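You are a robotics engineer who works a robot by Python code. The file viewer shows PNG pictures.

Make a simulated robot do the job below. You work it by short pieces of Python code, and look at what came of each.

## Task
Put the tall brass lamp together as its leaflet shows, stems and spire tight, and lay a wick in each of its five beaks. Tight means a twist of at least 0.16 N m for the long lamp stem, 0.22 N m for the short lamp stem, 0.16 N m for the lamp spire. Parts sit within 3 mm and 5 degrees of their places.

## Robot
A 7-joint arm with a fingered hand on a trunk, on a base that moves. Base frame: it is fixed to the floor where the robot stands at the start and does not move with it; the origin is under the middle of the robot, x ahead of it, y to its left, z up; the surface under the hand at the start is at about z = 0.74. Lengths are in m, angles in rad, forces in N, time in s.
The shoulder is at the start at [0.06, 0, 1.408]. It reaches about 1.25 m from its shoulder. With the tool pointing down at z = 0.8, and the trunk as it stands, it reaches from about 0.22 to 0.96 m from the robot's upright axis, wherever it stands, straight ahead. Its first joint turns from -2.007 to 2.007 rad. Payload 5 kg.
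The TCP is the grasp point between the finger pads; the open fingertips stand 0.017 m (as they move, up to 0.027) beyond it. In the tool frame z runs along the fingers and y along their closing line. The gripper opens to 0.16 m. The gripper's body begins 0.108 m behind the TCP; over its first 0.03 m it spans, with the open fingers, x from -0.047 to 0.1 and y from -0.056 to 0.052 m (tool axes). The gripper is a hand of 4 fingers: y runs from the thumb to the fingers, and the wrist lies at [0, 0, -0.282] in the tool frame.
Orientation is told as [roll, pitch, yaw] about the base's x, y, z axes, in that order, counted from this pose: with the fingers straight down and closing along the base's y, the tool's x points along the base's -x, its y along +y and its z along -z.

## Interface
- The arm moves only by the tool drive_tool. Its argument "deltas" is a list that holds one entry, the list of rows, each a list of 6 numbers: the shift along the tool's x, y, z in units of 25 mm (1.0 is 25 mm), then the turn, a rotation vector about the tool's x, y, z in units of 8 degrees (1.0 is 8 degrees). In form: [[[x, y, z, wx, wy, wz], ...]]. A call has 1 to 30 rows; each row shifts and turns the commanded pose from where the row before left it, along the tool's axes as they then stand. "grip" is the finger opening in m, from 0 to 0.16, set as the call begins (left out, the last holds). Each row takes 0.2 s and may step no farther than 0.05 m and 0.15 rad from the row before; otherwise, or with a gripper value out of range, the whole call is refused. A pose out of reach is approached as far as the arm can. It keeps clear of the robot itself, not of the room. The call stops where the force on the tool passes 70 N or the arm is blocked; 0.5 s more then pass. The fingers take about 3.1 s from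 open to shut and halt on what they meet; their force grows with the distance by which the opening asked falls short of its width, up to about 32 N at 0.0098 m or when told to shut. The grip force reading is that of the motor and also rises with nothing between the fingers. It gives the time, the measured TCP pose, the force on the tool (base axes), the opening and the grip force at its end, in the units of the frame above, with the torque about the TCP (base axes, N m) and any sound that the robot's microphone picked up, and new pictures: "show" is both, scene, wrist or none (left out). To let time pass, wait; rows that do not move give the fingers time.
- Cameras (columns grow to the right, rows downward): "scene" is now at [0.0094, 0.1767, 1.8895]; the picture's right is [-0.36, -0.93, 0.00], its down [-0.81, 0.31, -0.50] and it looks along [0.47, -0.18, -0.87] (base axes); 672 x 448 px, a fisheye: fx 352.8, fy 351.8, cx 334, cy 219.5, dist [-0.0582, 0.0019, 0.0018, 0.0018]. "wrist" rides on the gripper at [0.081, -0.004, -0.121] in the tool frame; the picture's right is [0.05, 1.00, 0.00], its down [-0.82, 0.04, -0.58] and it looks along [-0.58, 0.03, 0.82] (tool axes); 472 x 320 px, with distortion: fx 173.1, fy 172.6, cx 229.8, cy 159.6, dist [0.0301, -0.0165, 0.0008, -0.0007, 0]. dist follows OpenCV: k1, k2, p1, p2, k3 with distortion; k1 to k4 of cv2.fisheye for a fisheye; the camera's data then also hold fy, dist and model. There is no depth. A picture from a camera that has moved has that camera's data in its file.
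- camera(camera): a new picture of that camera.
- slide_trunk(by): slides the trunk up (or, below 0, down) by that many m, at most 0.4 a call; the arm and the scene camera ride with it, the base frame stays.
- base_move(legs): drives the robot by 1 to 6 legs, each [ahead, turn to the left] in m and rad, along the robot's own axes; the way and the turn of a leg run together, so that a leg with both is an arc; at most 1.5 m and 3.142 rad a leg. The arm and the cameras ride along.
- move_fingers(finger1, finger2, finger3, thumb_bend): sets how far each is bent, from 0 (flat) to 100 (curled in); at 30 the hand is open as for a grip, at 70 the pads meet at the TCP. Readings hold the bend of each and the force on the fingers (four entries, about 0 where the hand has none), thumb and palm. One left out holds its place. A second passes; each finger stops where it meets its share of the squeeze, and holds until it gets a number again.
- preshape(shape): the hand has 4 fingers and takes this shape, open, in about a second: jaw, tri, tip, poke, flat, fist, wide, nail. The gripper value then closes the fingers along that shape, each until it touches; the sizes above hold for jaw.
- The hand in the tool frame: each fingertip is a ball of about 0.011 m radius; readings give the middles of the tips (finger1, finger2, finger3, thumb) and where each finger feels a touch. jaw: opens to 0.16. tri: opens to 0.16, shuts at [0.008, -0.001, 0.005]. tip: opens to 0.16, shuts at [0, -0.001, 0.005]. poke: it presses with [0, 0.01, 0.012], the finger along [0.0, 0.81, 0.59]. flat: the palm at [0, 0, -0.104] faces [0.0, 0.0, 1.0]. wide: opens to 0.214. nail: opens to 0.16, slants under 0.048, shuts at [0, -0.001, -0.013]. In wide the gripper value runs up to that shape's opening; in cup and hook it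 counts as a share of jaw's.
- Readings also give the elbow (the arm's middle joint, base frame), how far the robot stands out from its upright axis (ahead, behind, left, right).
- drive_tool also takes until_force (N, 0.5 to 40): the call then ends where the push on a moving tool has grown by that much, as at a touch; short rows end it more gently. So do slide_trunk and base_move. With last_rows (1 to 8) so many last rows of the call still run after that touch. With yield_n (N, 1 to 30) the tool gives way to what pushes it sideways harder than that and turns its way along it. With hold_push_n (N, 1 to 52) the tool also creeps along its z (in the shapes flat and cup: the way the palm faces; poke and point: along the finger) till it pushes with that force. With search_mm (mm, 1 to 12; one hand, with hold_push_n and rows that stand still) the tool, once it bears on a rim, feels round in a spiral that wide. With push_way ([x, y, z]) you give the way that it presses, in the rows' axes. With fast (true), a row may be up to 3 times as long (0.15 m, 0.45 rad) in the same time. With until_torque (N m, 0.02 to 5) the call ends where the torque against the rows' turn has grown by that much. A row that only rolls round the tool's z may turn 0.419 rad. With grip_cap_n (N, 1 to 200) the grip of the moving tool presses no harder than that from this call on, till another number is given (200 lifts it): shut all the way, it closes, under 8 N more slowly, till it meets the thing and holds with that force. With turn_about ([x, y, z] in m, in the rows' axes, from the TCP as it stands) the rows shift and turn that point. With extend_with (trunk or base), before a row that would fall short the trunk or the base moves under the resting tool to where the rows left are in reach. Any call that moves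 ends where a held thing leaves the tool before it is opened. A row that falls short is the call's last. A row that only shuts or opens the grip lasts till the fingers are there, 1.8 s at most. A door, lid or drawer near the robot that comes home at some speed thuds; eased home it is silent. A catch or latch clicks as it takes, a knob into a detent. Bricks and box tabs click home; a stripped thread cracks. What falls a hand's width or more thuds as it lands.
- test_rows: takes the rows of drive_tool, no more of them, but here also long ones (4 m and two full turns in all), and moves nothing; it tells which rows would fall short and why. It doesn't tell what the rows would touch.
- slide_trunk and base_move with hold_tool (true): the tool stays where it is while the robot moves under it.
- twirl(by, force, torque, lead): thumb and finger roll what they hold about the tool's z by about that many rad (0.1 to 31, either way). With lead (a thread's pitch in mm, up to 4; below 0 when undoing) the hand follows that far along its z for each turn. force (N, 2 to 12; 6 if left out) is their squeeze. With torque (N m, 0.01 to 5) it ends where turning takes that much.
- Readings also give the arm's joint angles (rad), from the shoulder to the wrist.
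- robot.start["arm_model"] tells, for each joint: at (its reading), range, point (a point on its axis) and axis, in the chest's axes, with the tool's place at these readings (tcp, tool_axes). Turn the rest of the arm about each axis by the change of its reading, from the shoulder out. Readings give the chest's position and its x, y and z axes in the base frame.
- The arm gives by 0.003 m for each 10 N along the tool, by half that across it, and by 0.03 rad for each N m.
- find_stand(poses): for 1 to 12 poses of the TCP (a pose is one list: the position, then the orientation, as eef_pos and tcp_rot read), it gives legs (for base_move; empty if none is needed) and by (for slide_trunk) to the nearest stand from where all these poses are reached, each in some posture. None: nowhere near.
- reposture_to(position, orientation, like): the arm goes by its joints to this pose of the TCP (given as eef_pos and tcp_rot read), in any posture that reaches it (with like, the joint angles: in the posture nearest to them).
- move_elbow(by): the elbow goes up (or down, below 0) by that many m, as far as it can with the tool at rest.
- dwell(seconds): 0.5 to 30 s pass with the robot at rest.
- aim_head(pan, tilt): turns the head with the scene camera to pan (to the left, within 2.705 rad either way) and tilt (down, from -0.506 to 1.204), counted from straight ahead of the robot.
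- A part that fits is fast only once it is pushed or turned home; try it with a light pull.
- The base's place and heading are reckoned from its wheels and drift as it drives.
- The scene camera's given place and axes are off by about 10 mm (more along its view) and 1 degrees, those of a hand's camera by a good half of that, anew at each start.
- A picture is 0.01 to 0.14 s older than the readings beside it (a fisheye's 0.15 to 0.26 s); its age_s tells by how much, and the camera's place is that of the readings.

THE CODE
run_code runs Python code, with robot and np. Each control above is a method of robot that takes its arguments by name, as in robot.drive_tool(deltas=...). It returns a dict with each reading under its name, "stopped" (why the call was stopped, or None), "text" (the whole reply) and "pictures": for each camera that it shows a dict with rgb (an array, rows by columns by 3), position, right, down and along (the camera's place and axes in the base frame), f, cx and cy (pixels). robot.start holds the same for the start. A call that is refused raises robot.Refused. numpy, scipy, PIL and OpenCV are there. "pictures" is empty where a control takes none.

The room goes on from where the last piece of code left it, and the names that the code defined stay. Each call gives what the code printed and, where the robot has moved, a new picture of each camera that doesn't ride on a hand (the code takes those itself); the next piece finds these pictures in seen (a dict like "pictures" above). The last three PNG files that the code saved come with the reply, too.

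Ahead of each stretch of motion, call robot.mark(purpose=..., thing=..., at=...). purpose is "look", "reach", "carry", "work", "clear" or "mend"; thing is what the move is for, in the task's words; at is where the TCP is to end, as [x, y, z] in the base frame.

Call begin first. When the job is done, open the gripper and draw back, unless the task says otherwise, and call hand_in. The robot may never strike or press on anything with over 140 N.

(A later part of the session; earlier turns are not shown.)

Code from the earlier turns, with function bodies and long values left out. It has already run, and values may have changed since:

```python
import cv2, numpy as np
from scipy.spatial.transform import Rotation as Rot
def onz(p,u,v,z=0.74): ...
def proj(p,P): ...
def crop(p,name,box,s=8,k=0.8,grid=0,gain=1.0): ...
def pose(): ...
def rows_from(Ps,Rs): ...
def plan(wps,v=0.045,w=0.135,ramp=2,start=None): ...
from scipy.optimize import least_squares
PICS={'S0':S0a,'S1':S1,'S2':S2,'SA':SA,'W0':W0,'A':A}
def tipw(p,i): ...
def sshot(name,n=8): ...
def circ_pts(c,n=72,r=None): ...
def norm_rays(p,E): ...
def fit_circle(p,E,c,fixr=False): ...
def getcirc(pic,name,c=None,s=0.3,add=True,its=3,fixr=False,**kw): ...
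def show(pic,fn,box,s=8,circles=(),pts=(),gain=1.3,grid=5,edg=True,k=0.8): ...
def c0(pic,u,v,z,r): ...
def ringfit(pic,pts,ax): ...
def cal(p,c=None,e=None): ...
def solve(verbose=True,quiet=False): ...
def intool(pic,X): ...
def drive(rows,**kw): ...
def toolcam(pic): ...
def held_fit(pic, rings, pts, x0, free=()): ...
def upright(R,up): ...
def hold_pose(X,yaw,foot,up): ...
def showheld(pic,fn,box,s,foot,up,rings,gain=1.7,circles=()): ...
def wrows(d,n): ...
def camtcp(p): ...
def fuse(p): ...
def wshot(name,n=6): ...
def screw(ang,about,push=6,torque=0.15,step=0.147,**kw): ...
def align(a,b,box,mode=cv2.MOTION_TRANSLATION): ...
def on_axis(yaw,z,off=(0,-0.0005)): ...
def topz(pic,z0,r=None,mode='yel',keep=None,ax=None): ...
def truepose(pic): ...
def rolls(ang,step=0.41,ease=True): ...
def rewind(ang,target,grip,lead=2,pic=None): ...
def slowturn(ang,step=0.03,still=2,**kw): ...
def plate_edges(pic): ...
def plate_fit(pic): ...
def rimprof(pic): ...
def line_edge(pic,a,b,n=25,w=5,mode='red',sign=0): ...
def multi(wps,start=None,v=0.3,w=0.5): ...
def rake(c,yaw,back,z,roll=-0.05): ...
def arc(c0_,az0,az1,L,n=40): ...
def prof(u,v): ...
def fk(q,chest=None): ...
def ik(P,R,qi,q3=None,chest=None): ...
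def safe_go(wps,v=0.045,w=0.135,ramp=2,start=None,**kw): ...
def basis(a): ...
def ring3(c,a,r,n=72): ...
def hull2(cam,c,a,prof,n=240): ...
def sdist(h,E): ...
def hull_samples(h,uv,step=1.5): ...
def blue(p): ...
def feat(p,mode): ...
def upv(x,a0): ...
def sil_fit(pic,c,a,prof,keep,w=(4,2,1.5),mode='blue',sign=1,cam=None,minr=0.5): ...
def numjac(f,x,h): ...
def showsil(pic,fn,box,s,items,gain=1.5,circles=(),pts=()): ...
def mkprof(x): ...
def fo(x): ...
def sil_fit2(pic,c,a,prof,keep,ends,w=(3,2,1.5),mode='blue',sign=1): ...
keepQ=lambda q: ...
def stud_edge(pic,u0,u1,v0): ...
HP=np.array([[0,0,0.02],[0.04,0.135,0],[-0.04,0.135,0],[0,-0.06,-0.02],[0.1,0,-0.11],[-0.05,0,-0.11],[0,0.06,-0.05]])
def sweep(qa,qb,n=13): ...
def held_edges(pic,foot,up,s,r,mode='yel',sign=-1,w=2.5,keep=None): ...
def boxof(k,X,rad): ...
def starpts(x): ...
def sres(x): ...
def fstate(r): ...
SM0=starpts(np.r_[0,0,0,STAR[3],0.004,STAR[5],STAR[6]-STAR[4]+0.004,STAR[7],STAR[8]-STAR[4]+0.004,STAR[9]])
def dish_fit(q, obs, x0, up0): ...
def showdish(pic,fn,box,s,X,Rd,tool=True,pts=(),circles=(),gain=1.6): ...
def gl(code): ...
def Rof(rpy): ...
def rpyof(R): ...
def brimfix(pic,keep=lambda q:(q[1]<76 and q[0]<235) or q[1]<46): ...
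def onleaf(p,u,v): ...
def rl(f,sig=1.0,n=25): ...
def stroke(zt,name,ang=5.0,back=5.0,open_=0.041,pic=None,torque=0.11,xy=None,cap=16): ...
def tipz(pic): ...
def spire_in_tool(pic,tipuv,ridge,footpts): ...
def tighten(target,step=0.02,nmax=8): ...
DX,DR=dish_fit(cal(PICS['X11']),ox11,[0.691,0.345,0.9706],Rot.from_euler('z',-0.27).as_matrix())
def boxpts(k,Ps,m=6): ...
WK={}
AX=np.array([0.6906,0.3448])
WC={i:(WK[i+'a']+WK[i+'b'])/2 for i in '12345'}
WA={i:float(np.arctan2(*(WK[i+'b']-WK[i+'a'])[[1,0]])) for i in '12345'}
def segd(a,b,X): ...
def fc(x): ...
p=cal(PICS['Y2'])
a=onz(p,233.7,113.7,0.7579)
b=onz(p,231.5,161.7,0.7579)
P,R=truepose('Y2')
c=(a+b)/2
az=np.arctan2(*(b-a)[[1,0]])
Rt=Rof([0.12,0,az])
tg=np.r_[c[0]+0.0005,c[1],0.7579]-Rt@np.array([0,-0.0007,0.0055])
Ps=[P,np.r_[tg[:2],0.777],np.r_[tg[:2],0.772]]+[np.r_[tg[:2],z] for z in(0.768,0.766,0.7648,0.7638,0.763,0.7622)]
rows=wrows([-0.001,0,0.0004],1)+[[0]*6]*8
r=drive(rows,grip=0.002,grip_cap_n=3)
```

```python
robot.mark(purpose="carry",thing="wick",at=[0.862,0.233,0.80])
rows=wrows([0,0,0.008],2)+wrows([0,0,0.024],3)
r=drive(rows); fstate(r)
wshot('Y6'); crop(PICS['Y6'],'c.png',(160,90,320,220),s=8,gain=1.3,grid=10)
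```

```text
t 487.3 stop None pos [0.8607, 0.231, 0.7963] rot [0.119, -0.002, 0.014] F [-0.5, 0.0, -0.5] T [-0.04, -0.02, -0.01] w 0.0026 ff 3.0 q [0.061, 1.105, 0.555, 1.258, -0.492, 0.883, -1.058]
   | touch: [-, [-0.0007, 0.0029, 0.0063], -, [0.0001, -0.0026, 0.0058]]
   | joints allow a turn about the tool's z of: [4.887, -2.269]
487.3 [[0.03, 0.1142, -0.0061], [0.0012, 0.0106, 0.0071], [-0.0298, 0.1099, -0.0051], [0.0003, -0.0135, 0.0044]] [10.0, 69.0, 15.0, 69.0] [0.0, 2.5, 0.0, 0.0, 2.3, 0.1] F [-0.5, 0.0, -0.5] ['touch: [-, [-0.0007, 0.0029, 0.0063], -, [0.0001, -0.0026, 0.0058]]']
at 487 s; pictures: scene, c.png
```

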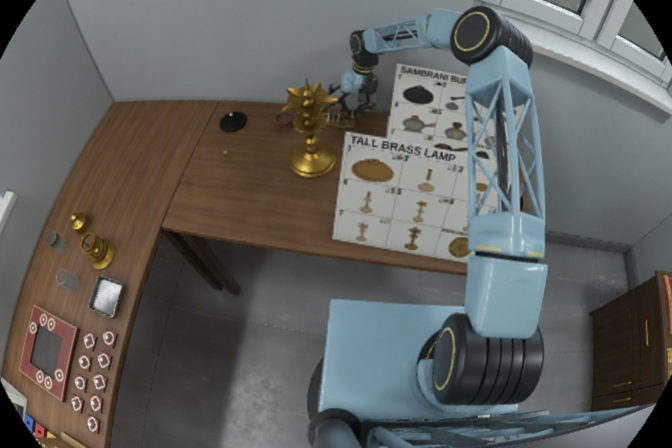

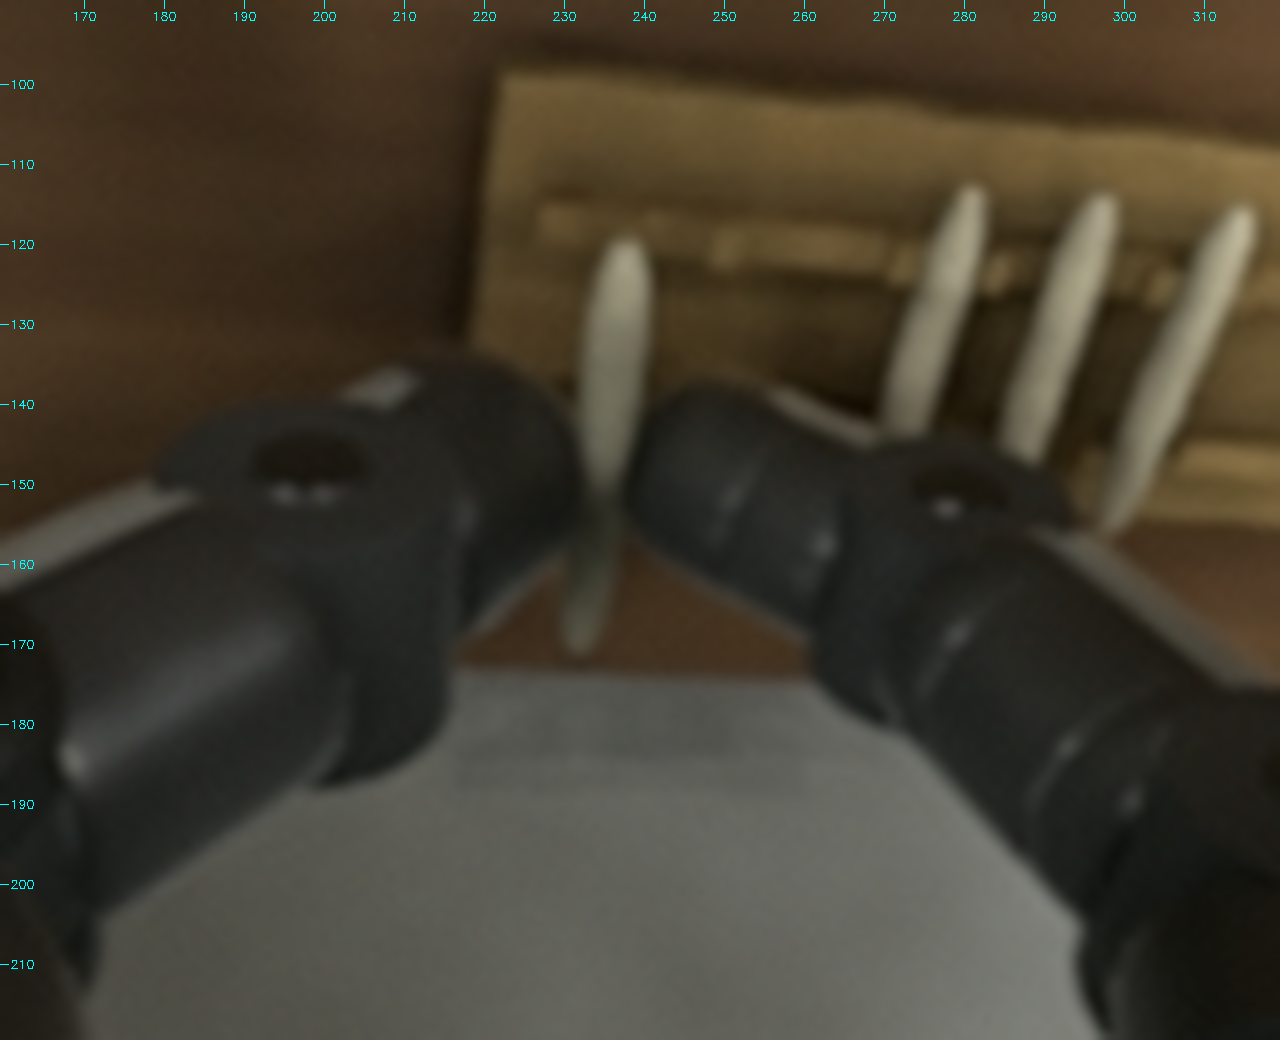

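```python
print(HP); print({k:v.round(4) for k,v in SM0.items()})
def inhand(pic,a,b,z=0.006):
    q=toolcam(pic); A=onz(q,*a,z); B=onz(q,*b,z); d=A-B
    print('ends',A.round(4),B.round(4),'len',np.linalg.norm(d).round(4),'centre',((A+B)/2).round(4),'yaw',np.degrees(np.arctan2(d[1],d[0])).round(1)); return (A+B)/2,d/np.linalg.norm(d)
wc,wd=inhand('Y6',(237.9,119.3),(232.0,171.2))
from scipy.spatial import cKDTree
def dishcloud():
    out=[]
    for k in range(5):
        Rk=Rot.from_euler('z',k*72,degrees=True).as_matrix()
        g0=np.array([0.0238,0,0.004]); g1=np.array([0.077,0,0.0165]); 
        for sgn in(1,-1):
            n=np.array([0.0555*np.cos(np.radians(16.8)),sgn*0.0555*np.sin(np.radians(16.8)),0.0197]); t=np.array([0.078,sgn*0.003,0.0197]); m=np.array([0.0555*np.cos(np.radians(36)),sgn*0.0555*np.sin(np.radians(36)),0.0197])
            for A,B,C in((g0,g1,n),(g1,t,n),(g0,n,m)):
                for u in np.linspace(0,1,40):
                    for v in np.linspace(0,1-u,max(2,int(20*(1-u)))): out.append(Rk@(A+(B-A)*u+(C-A)*v))
    return np.array(out)
DC=DX+dishcloud()@DR.T
def cyl(c,r,z0,z1,n=24): return np.array([[c[0]+r*np.cos(a),c[1]+r*np.sin(a),z] for z in np.arange(z0,z1+1e-6,0.004) for a in np.linspace(0,2*np.pi,n,endpoint=False)])
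OB={'dish':DC,'spire':np.vstack([cyl(AX,0.016,0.975,1.025),cyl(AX,0.007,1.025,1.066)]),'plate':np.vstack([cyl(AX,0.048,0.89,0.91,48),cyl(AX,0.02,0.76,0.97),cyl(AX,0.07,0.74,0.765,60)]),
 'wall':np.array([[0.95,y,z] for y in np.arange(0,0.6,0.006) for z in np.arange(0.74,1.4,0.006)]),
 'leaf':np.array([[0.574-(1.0-z)*s,y,z] for s in(0.3,-0.3) for y in np.arange(-0.05,0.242,0.006) for z in np.arange(0.74,1.003,0.006)]),
 'samb':np.array([[0.871-(1.0-z)*s,y,z] for s in(0.3,-0.25) for y in np.arange(-0.1,0.11,0.006) for z in np.arange(0.74,1.006,0.006)]),
 'cup':cyl((0.8428,0.4635),0.029,0.74,0.764,40)}
KD={k:cKDTree(v) for k,v in OB.items()}
def chain(pts,n=6):
    pts=np.array(pts,float); return np.vstack([np.linspace(pts[i],pts[i+1],n) for i in range(len(pts)-1)])
def handS(w=0.003):
    h=w/2
    S=[chain([[0,0.010+h,0.007,0.0115],[0,0.03+h,-0.005,0.013],[0,0.058+h,-0.035,0.015],[0,0.04,-0.1,0.015]]),
       chain([[0,-0.012-h,0.0044,0.0125],[0,-0.033-h,-0.005,0.014],[0,-0.058-h,-0.04,0.018],[0,-0.035,-0.1,0.02]])]
    for x in(0.03,-0.03):
        S.append(chain([[x,0.11,-0.003,0.013],[x,0.085,-0.045,0.014],[x,0.04,-0.1,0.015]])); S.append(chain([[x,0.125,-0.014,0.013],[x,0.09,-0.05,0.014]]))
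    S.append(np.array([[x,y,z,0.01] for x in np.linspace(-0.04,0.04,5) for y in np.linspace(-0.046,0.042,5) for z in(-0.114,-0.135,-0.157,-0.2,-0.24,-0.28)]))
    S.append(np.array([[x,y,z,0.01] for x in np.linspace(0.05,0.092,4) for y in np.linspace(-0.03,0.022,4) for z in(-0.118,-0.135,-0.15)]))
    return np.vstack(S)
def clear(Y,w=0.003,verbose=True):
    S=handS(w); best={}
    for i in range(len(Y)-1):
        for u in(0,.33,.66,1):
            y=Y[i]*(1-u)+Y[i+1]*u; W=y[:3]+S[:,:3]@Rof(y[3:]).T
            for k,T in KD.items():
                d=T.query(W,distance_upper_bound=0.12)[0]-S[:,3]; j=np.argmin(d)
                if d[j]<best.get(k,(9,))[0]: best[k]=(round(float(d[j]),4),i,S[j,:3].round(3).tolist())
    if verbose: print(best)
    return best
BEAK=[-15.6,56.4,128.4,200.4,272.4]
def place_pose(k,inside,wc,wd,h=0.034,rc=0.056,roll=0.05,X=None,Rd=None,slope=13.2):
    X=DX if X is None else X; Rd=DR if Rd is None else Rd
    Rk=Rd@Rot.from_euler('z',k*72,degrees=True).as_matrix()
    rest=X+Rk@np.array([rc,0,0.004+(rc-0.0238)*np.tan(np.radians(13.2))+0.0037])
    c=rest+np.array([0,0,h-0.0153]); out=Rk@np.array([np.cos(np.radians(slope)),0,np.sin(np.radians(slope))])
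    x=-out if inside else out
    y=np.cross([0,0,-1.],x); y/=np.linalg.norm(y); z=np.cross(x,y); R=np.c_[x,y,z]
    R=R@Rot.from_euler('x',-roll).as_matrix()
    a=np.arctan2(wd[1],wd[0]); R=R@Rot.from_euler('z',-a).as_matrix()
    return c-R@wc,rpyof(R)
for k,ins in((4,True),(3,False),(2,False),(1,True),(0,True)):
    P_,E_=place_pose(k,ins,wc,wd); print(k,P_.round(4),np.round(E_,3)); clear(np.array([np.r_[P_,E_]]*2))
```

```text
[[ 0.     0.     0.02 ]
 [ 0.04   0.135  0.   ]
 [-0.04   0.135  0.   ]
 [ 0.    -0.06  -0.02 ]
 [ 0.1    0.    -0.11 ]
 [-0.05   0.    -0.11 ]
 [ 0.     0.06  -0.05 ]]
{'f': array([[ 0.0238,  0.    ,  0.004 ],
       [ 0.0074,  0.0227,  0.004 ],
       [-0.0193,  0.014 ,  0.004 ],
       [-0.0193, -0.014 ,  0.004 ],
       [ 0.0074, -0.0227,  0.004 ]]), 't': array([[ 0.0769,  0.    ,  0.0165],
       [ 0.0238,  0.0732,  0.0165],
       [-0.0622,  0.0452,  0.0165],
       [-0.0622, -0.0452,  0.0165],
       [ 0.0238, -0.0732,  0.0165]]), 'n': array([[ 0.053 ,  0.016 ,  0.0197],
       [ 0.0012,  0.0554,  0.0197],
       [-0.0523,  0.0182,  0.0197],
       [-0.0335, -0.0441,  0.0197],
       [ 0.0316, -0.0455,  0.0197],
       [ 0.053 , -0.016 ,  0.0197],
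       [ 0.0316,  0.0455,  0.0197],
       [-0.0335,  0.0441,  0.0197],
       [-0.0523, -0.0182,  0.0197],
       [ 0.0012, -0.0554,  0.0197]]), 'h': array([[0.   , 0.   , 0.004]])}
ends [0.0252 0.0003 0.006 ] [-0.0245 -0.0005  0.006 ] len 0.0498 centre [ 0.0004 -0.0001  0.006 ] yaw 1.0
4 [0.6928 0.2905 1.0127] [ 0.046 -0.247 -1.51 ]
{'dish': (0.0026, 0, [0.0, 0.012, 0.007]), 'spire': (0.029, 0, [0.0, -0.014, 0.004]), 'plate': (0.0418, 0, [0.0, 0.012, 0.007]), 'leaf': (0.0775, 0, [0.0, -0.06, -0.04])}
3 [0.6399 0.3262 1.0121] [0.054 0.238 0.371]
{'dish': (0.0024, 0, [0.0, -0.014, 0.004]), 'spire': (0.028, 0, [0.0, -0.014, 0.004]), 'plate': (0.0411, 0, [0.0, -0.014, 0.004]), 'leaf': (0.0839, 0, [0.0, -0.034, -0.005])}
2 [0.6568 0.3878 1.0111] [ 0.054  0.219 -0.885]
{'dish': (0.0024, 0, [0.0, -0.014, 0.004]), 'spire': (0.0288, 0, [0.0, -0.014, 0.004]), 'plate': (0.0408, 0, [0.0, -0.014, 0.004])}
1 [0.7213 0.3911 1.011 ] [ 0.046 -0.216  1.004]
{'dish': (0.0027, 0, [0.0, 0.012, 0.007]), 'spire': (0.0299, 0, [0.0, -0.014, 0.004]), 'plate': (0.0414, 0, [0.0, 0.012, 0.007])}
0 [0.7436 0.3303 1.0119] [ 0.046 -0.233 -0.25 ]
{'dish': (0.0026, 0, [0.0, -0.014, 0.004]), 'spire': (0.0293, 0, [0.0, -0.014, 0.004]), 'plate': (0.0416, 0, [0.0, 0.012, 0.007])}
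at 487 s; pictures: none, as the robot has not moved
```

```python
P4,E4=place_pose(4,True,wc,wd)
wps=[([0.852,0.226,0.90],[0.08,-0.02,-0.05]),([0.80,0.232,1.02],[0.06,-0.1,-0.45]),([0.73,0.265,1.06],[0.05,-0.2,-1.1]),(P4+[0,0,0.02],E4)]
rows,Y=plan(wps,v=0.035,w=0.125); print(len(rows)); b=clear(Y)
if min(v[0] for v in b.values())>0.015:
    robot.mark(purpose="carry",thing="wick",at=list(map(float,P4)))
    r=safe_go(wps,v=0.035,w=0.125); fstate(r)
    wshot('Y7'); crop(PICS['Y7'],'a.png',(0,0,472,320),s=3,gain=1.3,grid=20); crop(PICS['Y7'],'c.png',(160,60,320,200),s=8,gain=1.3,grid=10)
```

```text
18
{'dish': (0.0225, 17, [0.0, 0.012, 0.007]), 'plate': (0.0577, 17, [0.0, 0.012, 0.007]), 'wall': (0.0387, 0, [-0.04, -0.046, -0.135]), 'samb': (0.0417, 3, [0.0, -0.06, -0.04]), 'cup': (0.0895, 0, [0.03, 0.125, -0.014]), 'spire': (0.0293, 17, [0.0, -0.014, 0.004]), 'leaf': (0.088, 17, [0.0, -0.05, -0.026])}
t 491.5 stop None pos [0.6928, 0.2911, 1.0333] rot [0.046, -0.247, -1.502] F [0.8, 0.5, -0.1] T [-0.03, 0.0, 0.01] w 0.0026 ff 3.1 q [-0.401, 0.569, 0.176, 1.59, -0.379, 1.096, 0.674]
   | touch: [-, [-0.0002, 0.0031, 0.0057], -, [-0.0005, -0.0037, 0.0052]]
   | joints allow a turn about the tool's z of: [3.316, -4.189]
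491.5 [[0.03, 0.1142, -0.0061], [0.0012, 0.0106, 0.0071], [-0.0298, 0.1099, -0.0051], [0.0003, -0.0135, 0.0044]] [10.0, 69.0, 15.0, 69.0] [0.0, 2.4, 0.1, 0.0, 2.4, 0.0] F [0.8, 0.5, -0.1] ['touch: [-, [-0.0002, 0.0031, 0.0057], -, [-0.0005, -0.0037, 0.0052]]']
at 492 s; pictures: scene, a.png, c.png
```

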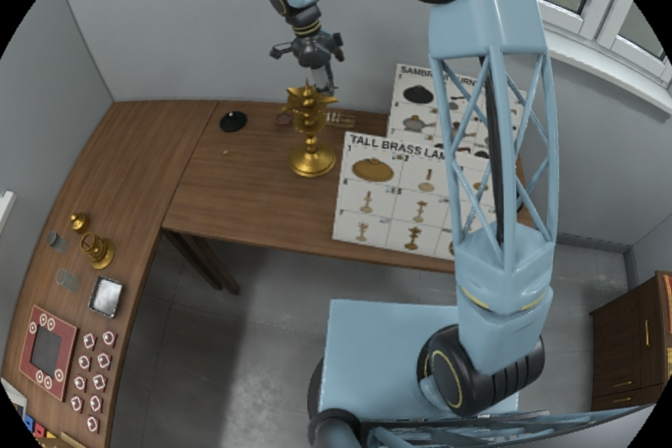

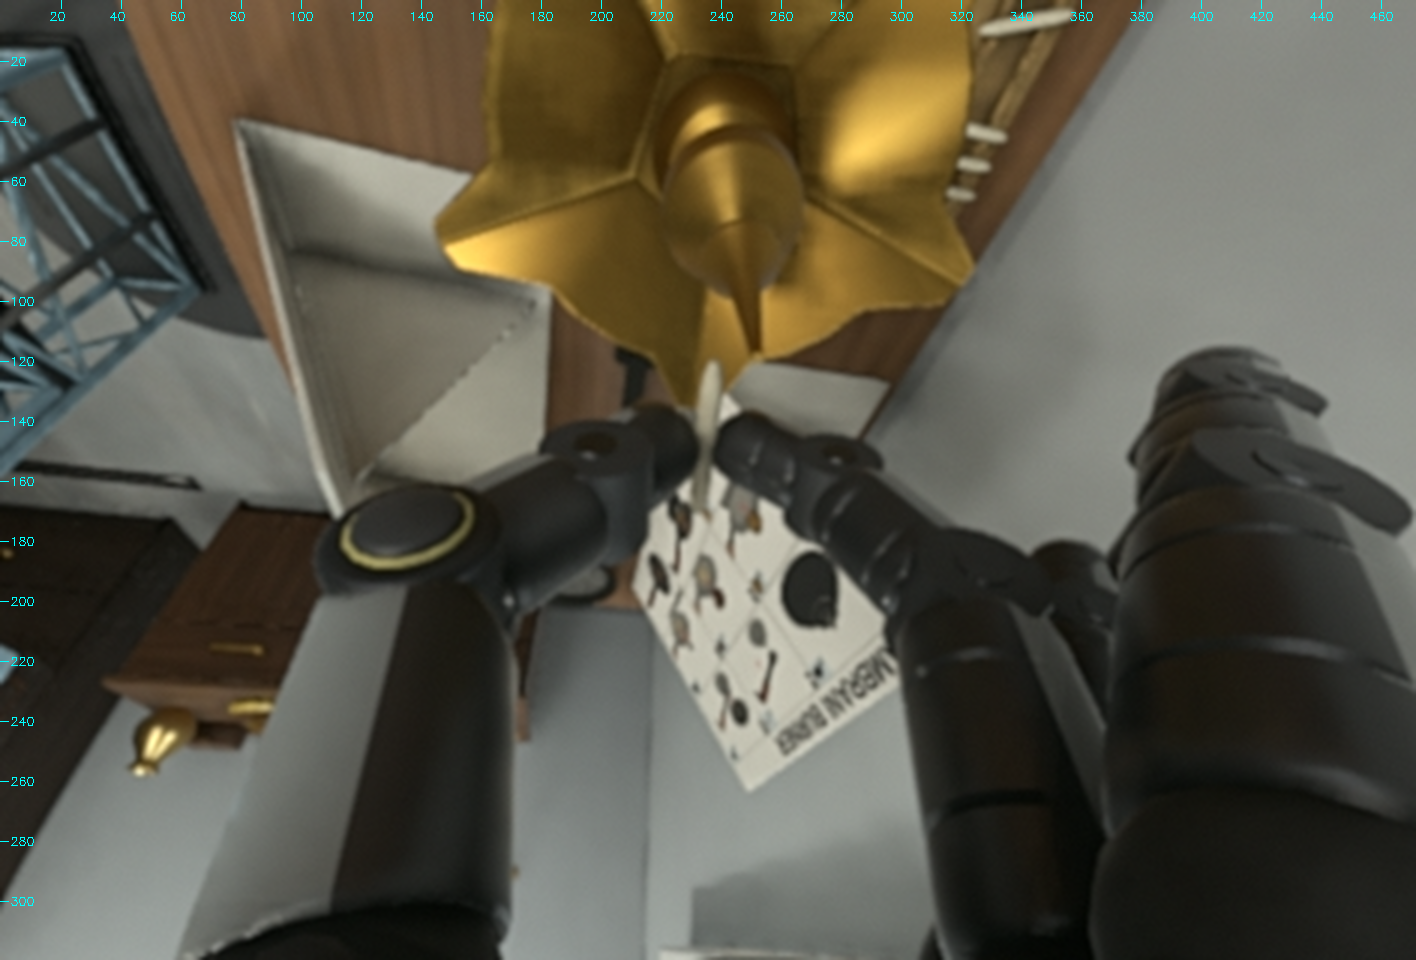

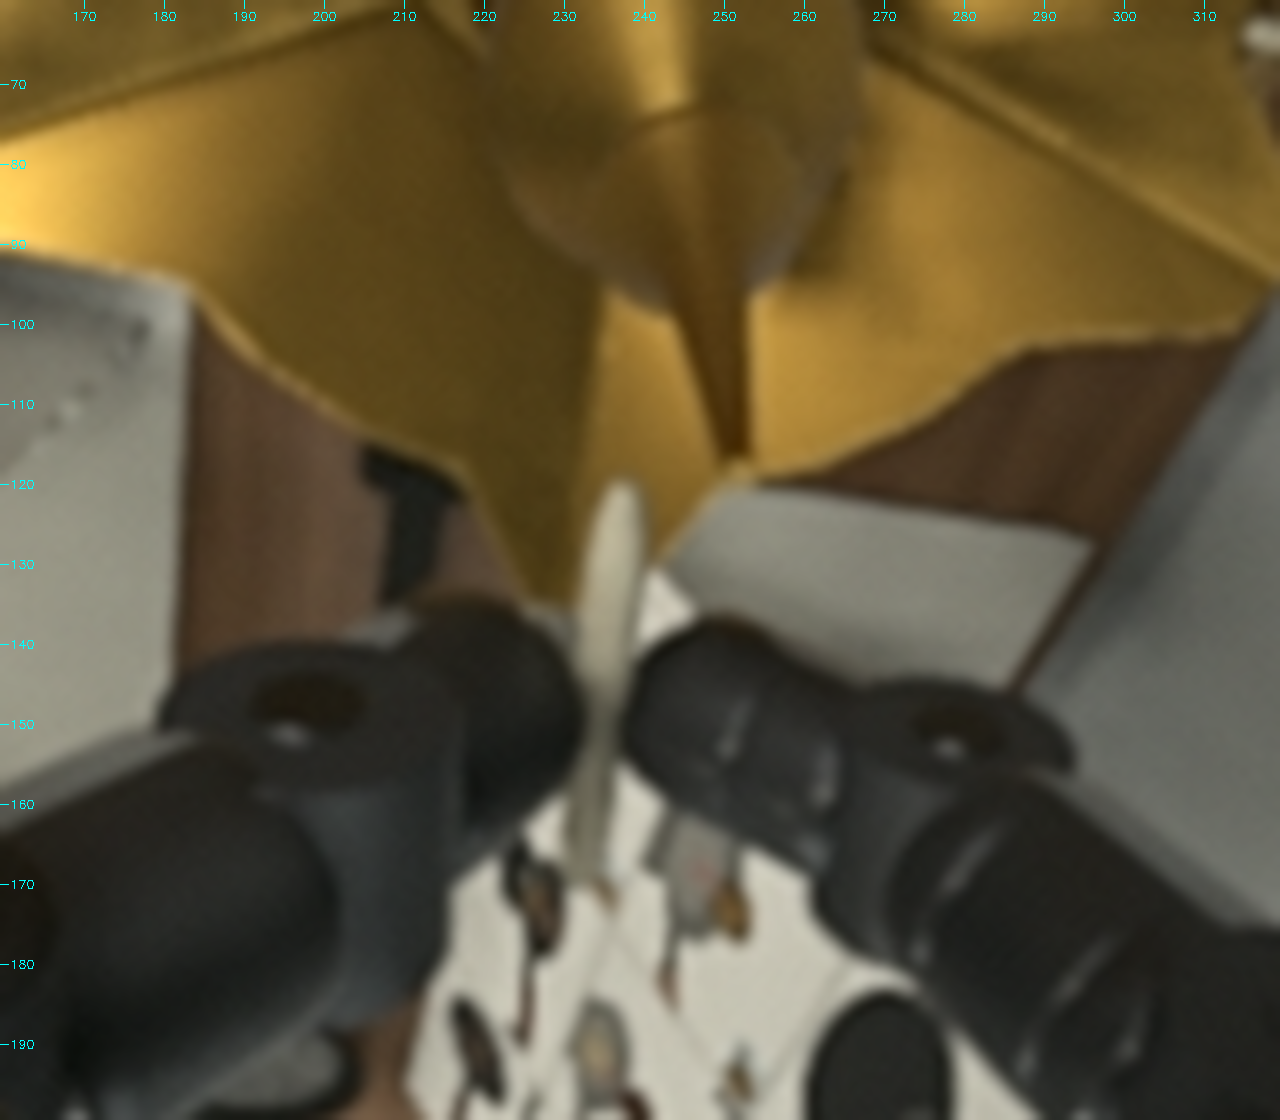

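```python
showdish('Y7','a.png',(130,0,340,150),6,DX,DR,tool=False,gain=1.3)
crop(PICS['Y7'],'b.png',(130,0,340,150),s=6,gain=1.4,grid=10)
```

```text
at 492 s; pictures: a.png, b.png
```

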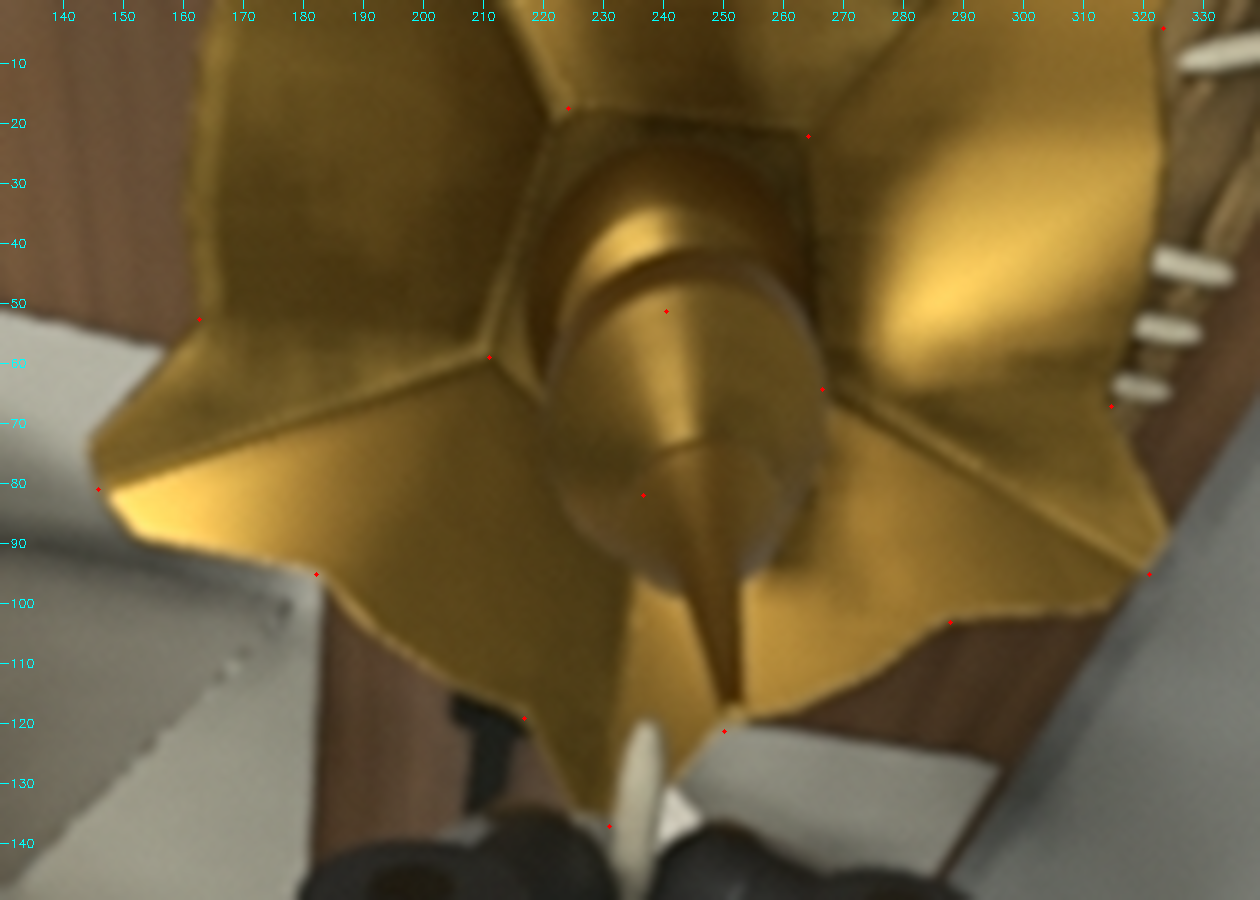

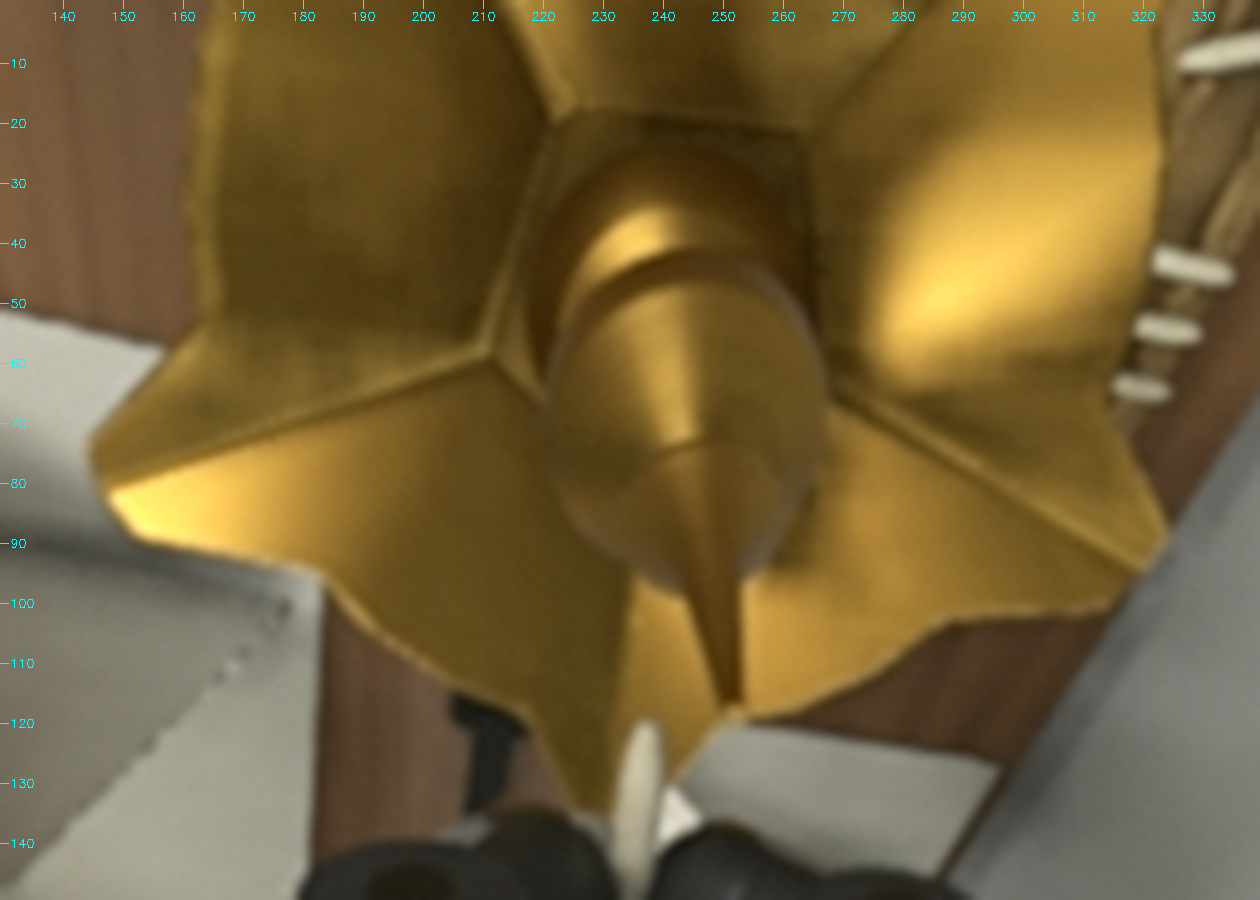

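```python
def readcam(pic): return cal(PICS[pic],e=np.zeros(6))
obs={'f':[(211,58.8),(223.3,18),(264.3,21.7)],'t':[(146.5,81.3),(320.7,94.8),(230.5,136)],'n':[(182.7,95),(217.3,118.3),(287.5,103),(163,53.5),(314.3,66.5)]}
X_,R_=dish_fit(readcam('Y7'),obs,DX,DR); print(PICS['Y7']['e'])
wc,wd=inhand('Y7',(237.4,119.6),(232.3,171))
P4,E4=place_pose(4,True,wc,wd,X=X_,Rd=R_); print(P4,E4,pose()[0])
# level-constrained fit
def dish_fit_level(q,obs,x0,az0):
    def T(x,P): return x[:3]+P@Rot.from_euler('z',x[3]).as_matrix().T
    def f(x):
        out=[]
        for n,uv in obs.items():
            pr=proj(q,T(x,SM0[n]))
            for e in uv: d=pr-e; out.append(d[np.argmin((d**2).sum(1))])
        return np.concatenate(out)
    s=least_squares(f,np.r_[x0,az0],x_scale=[.001]*3+[.01],loss='soft_l1'); print('level fit',s.x[:3].round(4),np.degrees(s.x[3]).round(1),'rms',np.sqrt((s.fun**2).mean()).round(2)); return s.x[:3],Rot.from_euler('z',s.x[3]).as_matrix()
X2,R2=dish_fit_level(readcam('Y7'),obs,DX,np.radians(-15.6)); print(place_pose(4,True,wc,wd,X=X2,Rd=R2))
```

```text
dish [0.6905 0.3452 0.9714] up [-0.0013 -0.0068  1.    ] beak [ 0.965  -0.2621 -0.0006] rms 0.31
[0. 0. 0. 0. 0. 0.]
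ends [ 0.025 -0.     0.006] [-0.0243 -0.0003  0.006 ] len 0.0493 centre [ 0.0004 -0.0001  0.006 ] yaw 0.3
[0.693  0.2901 1.0109] [ 0.0488 -0.2239 -1.5166] [0.6928 0.2911 1.0333]
level fit [0.6905 0.3451 0.9712] -15.2 rms 0.32
(array([0.693 , 0.2901, 1.0111]), array([ 0.0487, -0.2307, -1.5168]))
at 492 s; pictures: none, as the robot has not moved
```

```python
DX,DR=X2,R2
P4,E4=place_pose(4,True,wc,wd,rc=0.0565,h=0.0335)
robot.mark(purpose="carry",thing="wick",at=list(map(float,P4)))
rows,Y=plan([(P4,E4)],v=0.006,w=0.05,ramp=1); print(len(rows))
r=drive(rows,until_force=2.0); fstate(r)
wshot('Y8'); showdish('Y8','a.png',(130,0,340,190),6,DX,DR,tool=False,gain=1.3)
```

```text
5
t 492.9 stop None pos [0.6938, 0.2888, 1.0101] rot [0.046, -0.23, -1.52] F [0.0, 0.6, 0.2] T [0.0, 0.0, 0.02] w 0.0026 ff 3.0 q [-0.396, 0.588, 0.173, 1.607, -0.37, 1.052, 0.688]
   | touch: [-, [-0.0002, 0.0032, 0.0064], -, [-0.0004, -0.0029, 0.0065]]
   | joints allow a turn about the tool's z of: [3.316, -4.189]
492.9 [[0.03, 0.1142, -0.0061], [0.0012, 0.0106, 0.0071], [-0.0298, 0.1099, -0.0051], [0.0003, -0.0135, 0.0044]] [10.0, 69.0, 15.0, 69.0] [0.0, 2.5, 0.1, 0.0, 2.6, 0.0] F [0.0, 0.6, 0.2] ['touch: [-, [-0.0002, 0.0032, 0.0064], -, [-0.0004, -0.0029, 0.0065]]']
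at 493 s; pictures: scene, a.png
```

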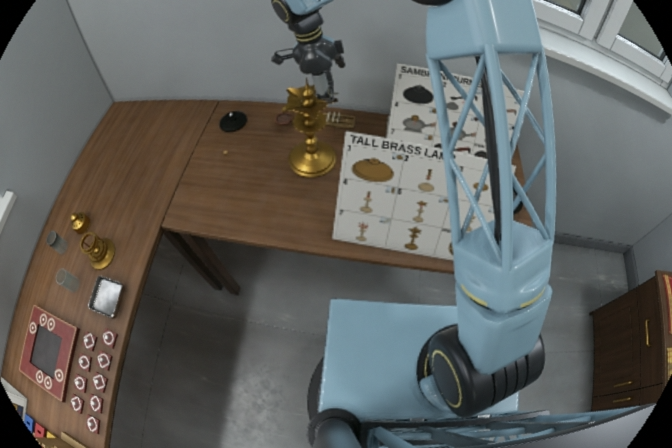

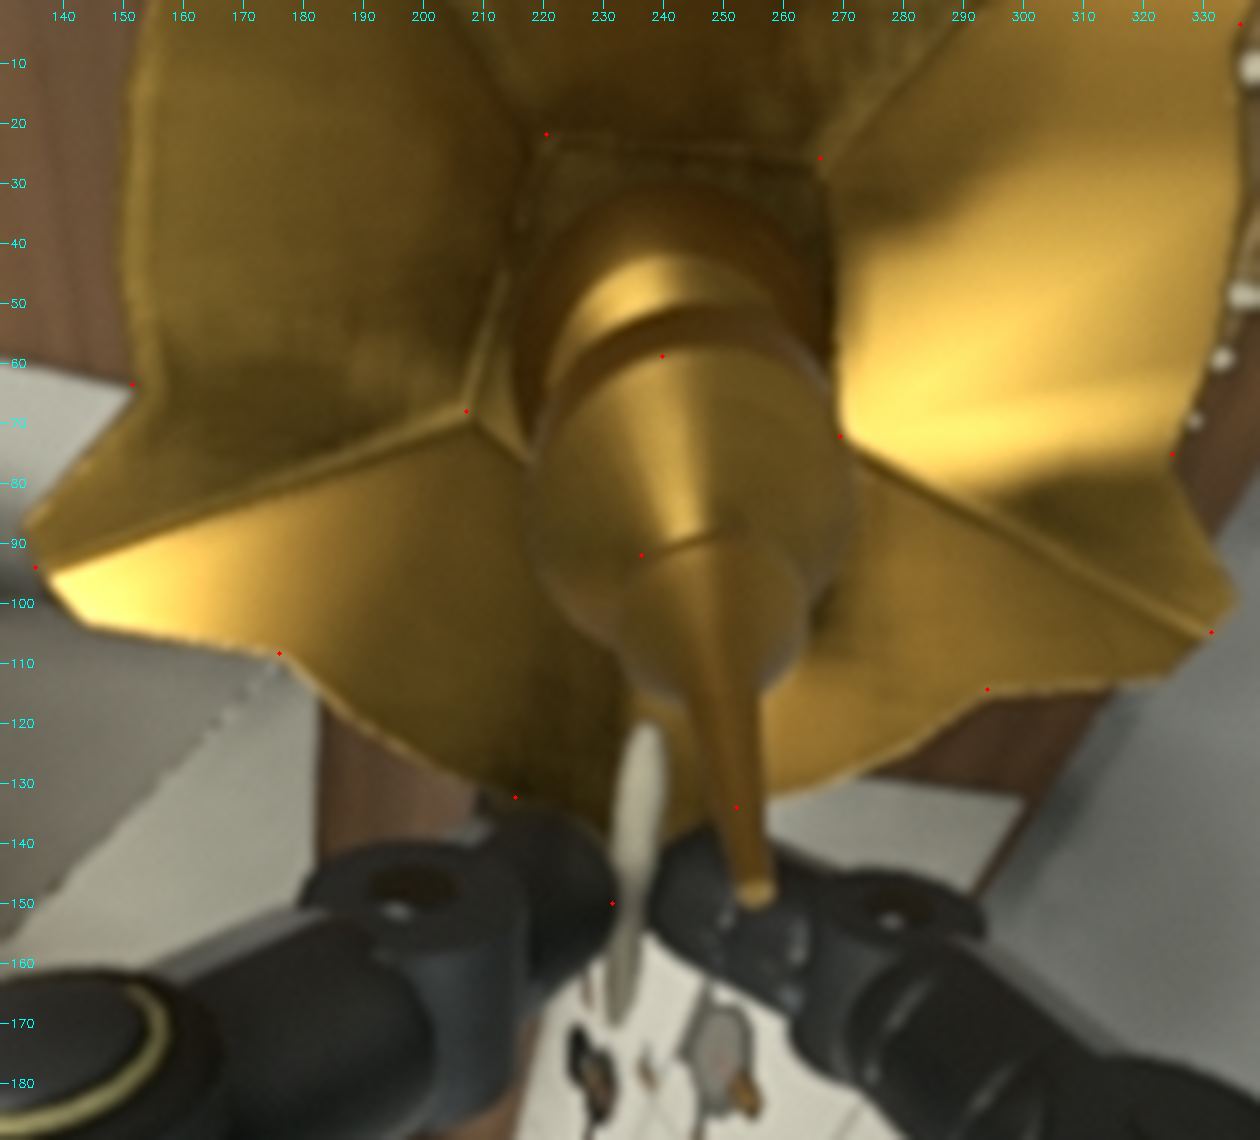

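```python
robot.mark(purpose="clear",thing="wick",at=[0.694,0.289,1.011])
r=drive([[0]*6]*3,grip=0.012); fstate(r)
wshot('Y9'); showdish('Y9','a.png',(160,60,310,190),8,DX,DR,tool=False,gain=1.5)
```

```text
t 494.7 stop None pos [0.6937, 0.2889, 1.0102] rot [0.047, -0.228, -1.521] F [-0.7, 0.3, -0.2] T [0.0, 0.02, -0.04] w 0.0136 ff 0.0 q [-0.396, 0.588, 0.173, 1.609, -0.37, 1.051, 0.688]
   | mean force: [0.41, 0.02, 0.32]
   | joints allow a turn about the tool's z of: [3.316, -4.189]
494.7 [[0.0294, 0.1248, -0.0148], [0.0005, 0.0174, 0.0058], [-0.0303, 0.1232, -0.014], [-0.0009, -0.0191, 0.0035]] [1.0, 67.0, 3.0, 66.0] [0.0, 0.0, 0.0, 0.0, 0.0, 0.0] F [-0.7, 0.3, -0.2] ['mean force: [0.41, 0.02, 0.32]']
at 495 s; pictures: scene, a.png
```

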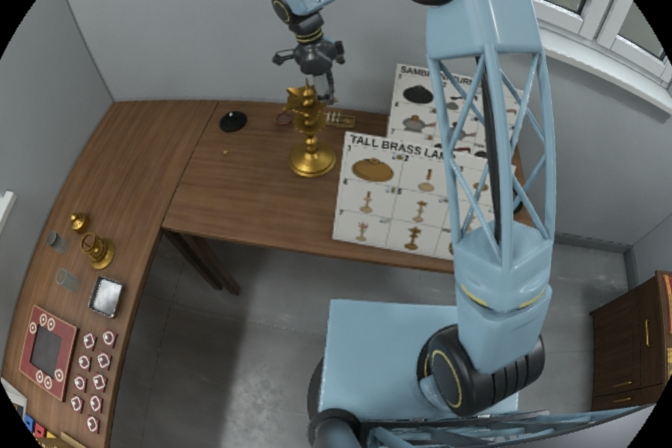

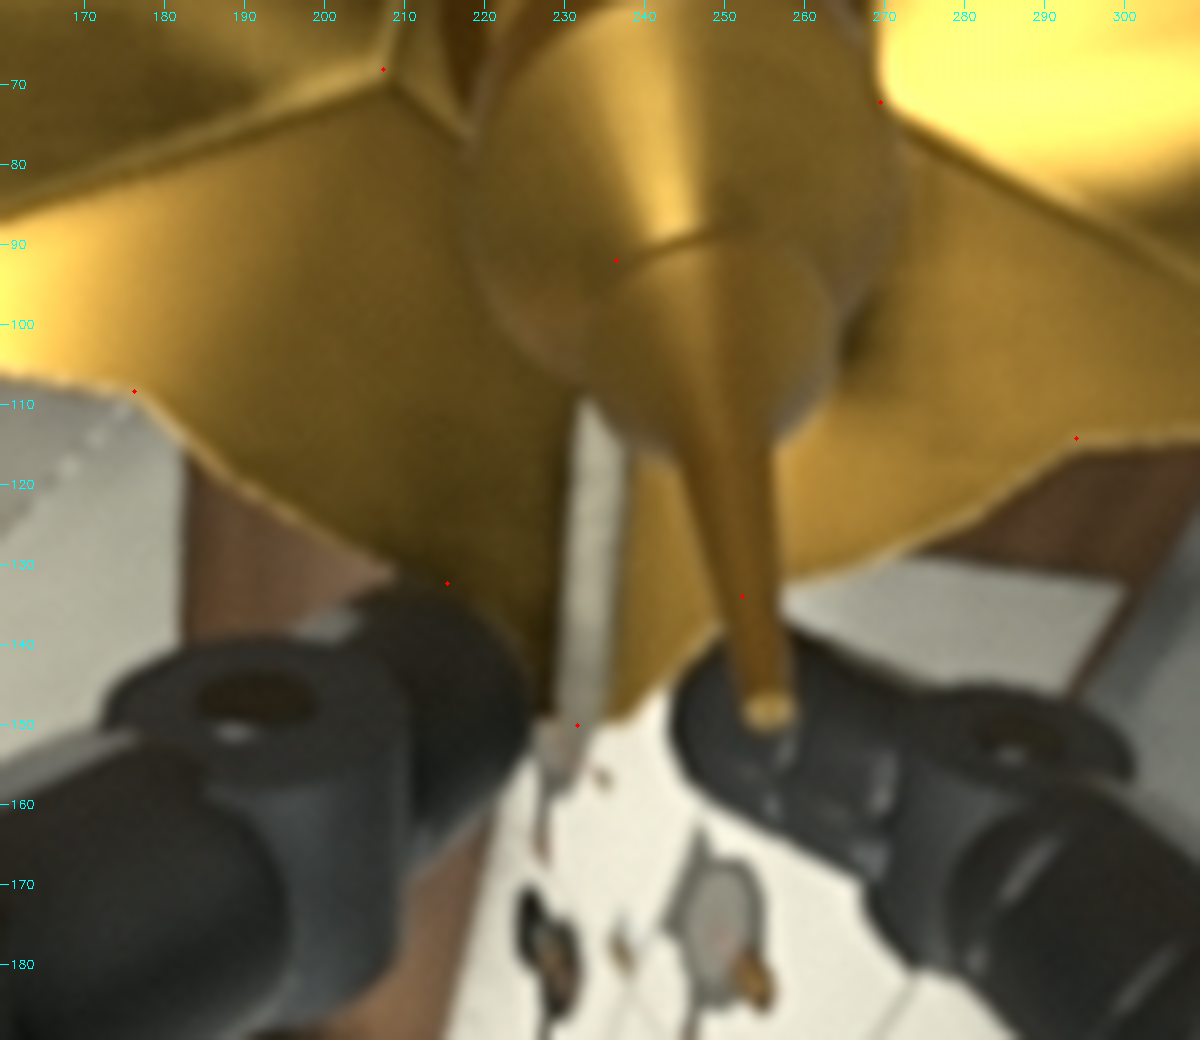

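```python
P,R=pose(); E=rpyof(R)
EG=[0.22,0.0,-0.061]; RG=Rof(EG)
fing=np.array([0.0,0.0174,0.0058])
nest=np.array([0.8650,0.2868,0.7579+0.0104])
PH=nest-RG@fing+[0,0,0.022]; print(PH)
wps=[(P+[0.002,-0.003,0.028],E),([0.74,0.26,1.06],[0.06,-0.17,-1.05]),([0.805,0.235,1.02],[0.08,-0.08,-0.45]),([0.858,0.238,0.90],[0.14,0.0,-0.08]),([0.864,0.262,0.815],EG),(PH,EG)]
rows,Y=plan(wps,v=0.04,w=0.135); print(len(rows)); b=clear(Y[1:],w=0.013)
if min(v[0] for v in b.values())>0.008:
    robot.mark(purpose="reach",thing="wick",at=[0.8644,0.277,0.765])
    r=safe_go(wps,v=0.04,w=0.135); fstate(r)
    wshot('Z1'); crop(PICS['Z1'],'a.png',(0,0,472,320),s=3,gain=1.3,grid=20); crop(PICS['Z1'],'c.png',(180,80,340,200),s=8,gain=1.5,grid=10)
```

```text
[0.8639 0.2686 0.7922]
17
{'dish': (0.0159, 0, [0.0, -0.018, 0.004]), 'spire': (0.0325, 0, [0.0, -0.018, 0.004]), 'plate': (0.0526, 15, [0.092, 0.022, -0.118]), 'leaf': (0.0804, 0, [0.0, -0.054, -0.026]), 'wall': (0.0352, 15, [-0.04, 0.042, -0.114]), 'samb': (0.0467, 11, [0.0, -0.064, -0.04]), 'cup': (0.0667, 15, [0.03, 0.11, -0.003])}
t 498.6 stop None pos [0.8648, 0.2676, 0.7945] rot [0.222, 0.0, -0.061] F [0.3, 0.5, -0.3] T [0.0, -0.02, -0.02] w 0.0132 ff 0.0 q [0.065, 1.127, 0.585, 1.251, -0.424, 0.824, -1.025]
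   | joints allow a turn about the tool's z of: [4.712, -2.269]
498.6 [[0.0302, 0.1247, -0.014], [0.0005, 0.0174, 0.0058], [-0.0301, 0.125, -0.0146], [-0.0009, -0.0191, 0.0035]] [1.0, 67.0, 1.0, 67.0] [0.1, 0.0, 0.0, 0.0, 0.0, 0.0] F [0.3, 0.5, -0.3] []
at 499 s; pictures: scene, a.png, c.png
```

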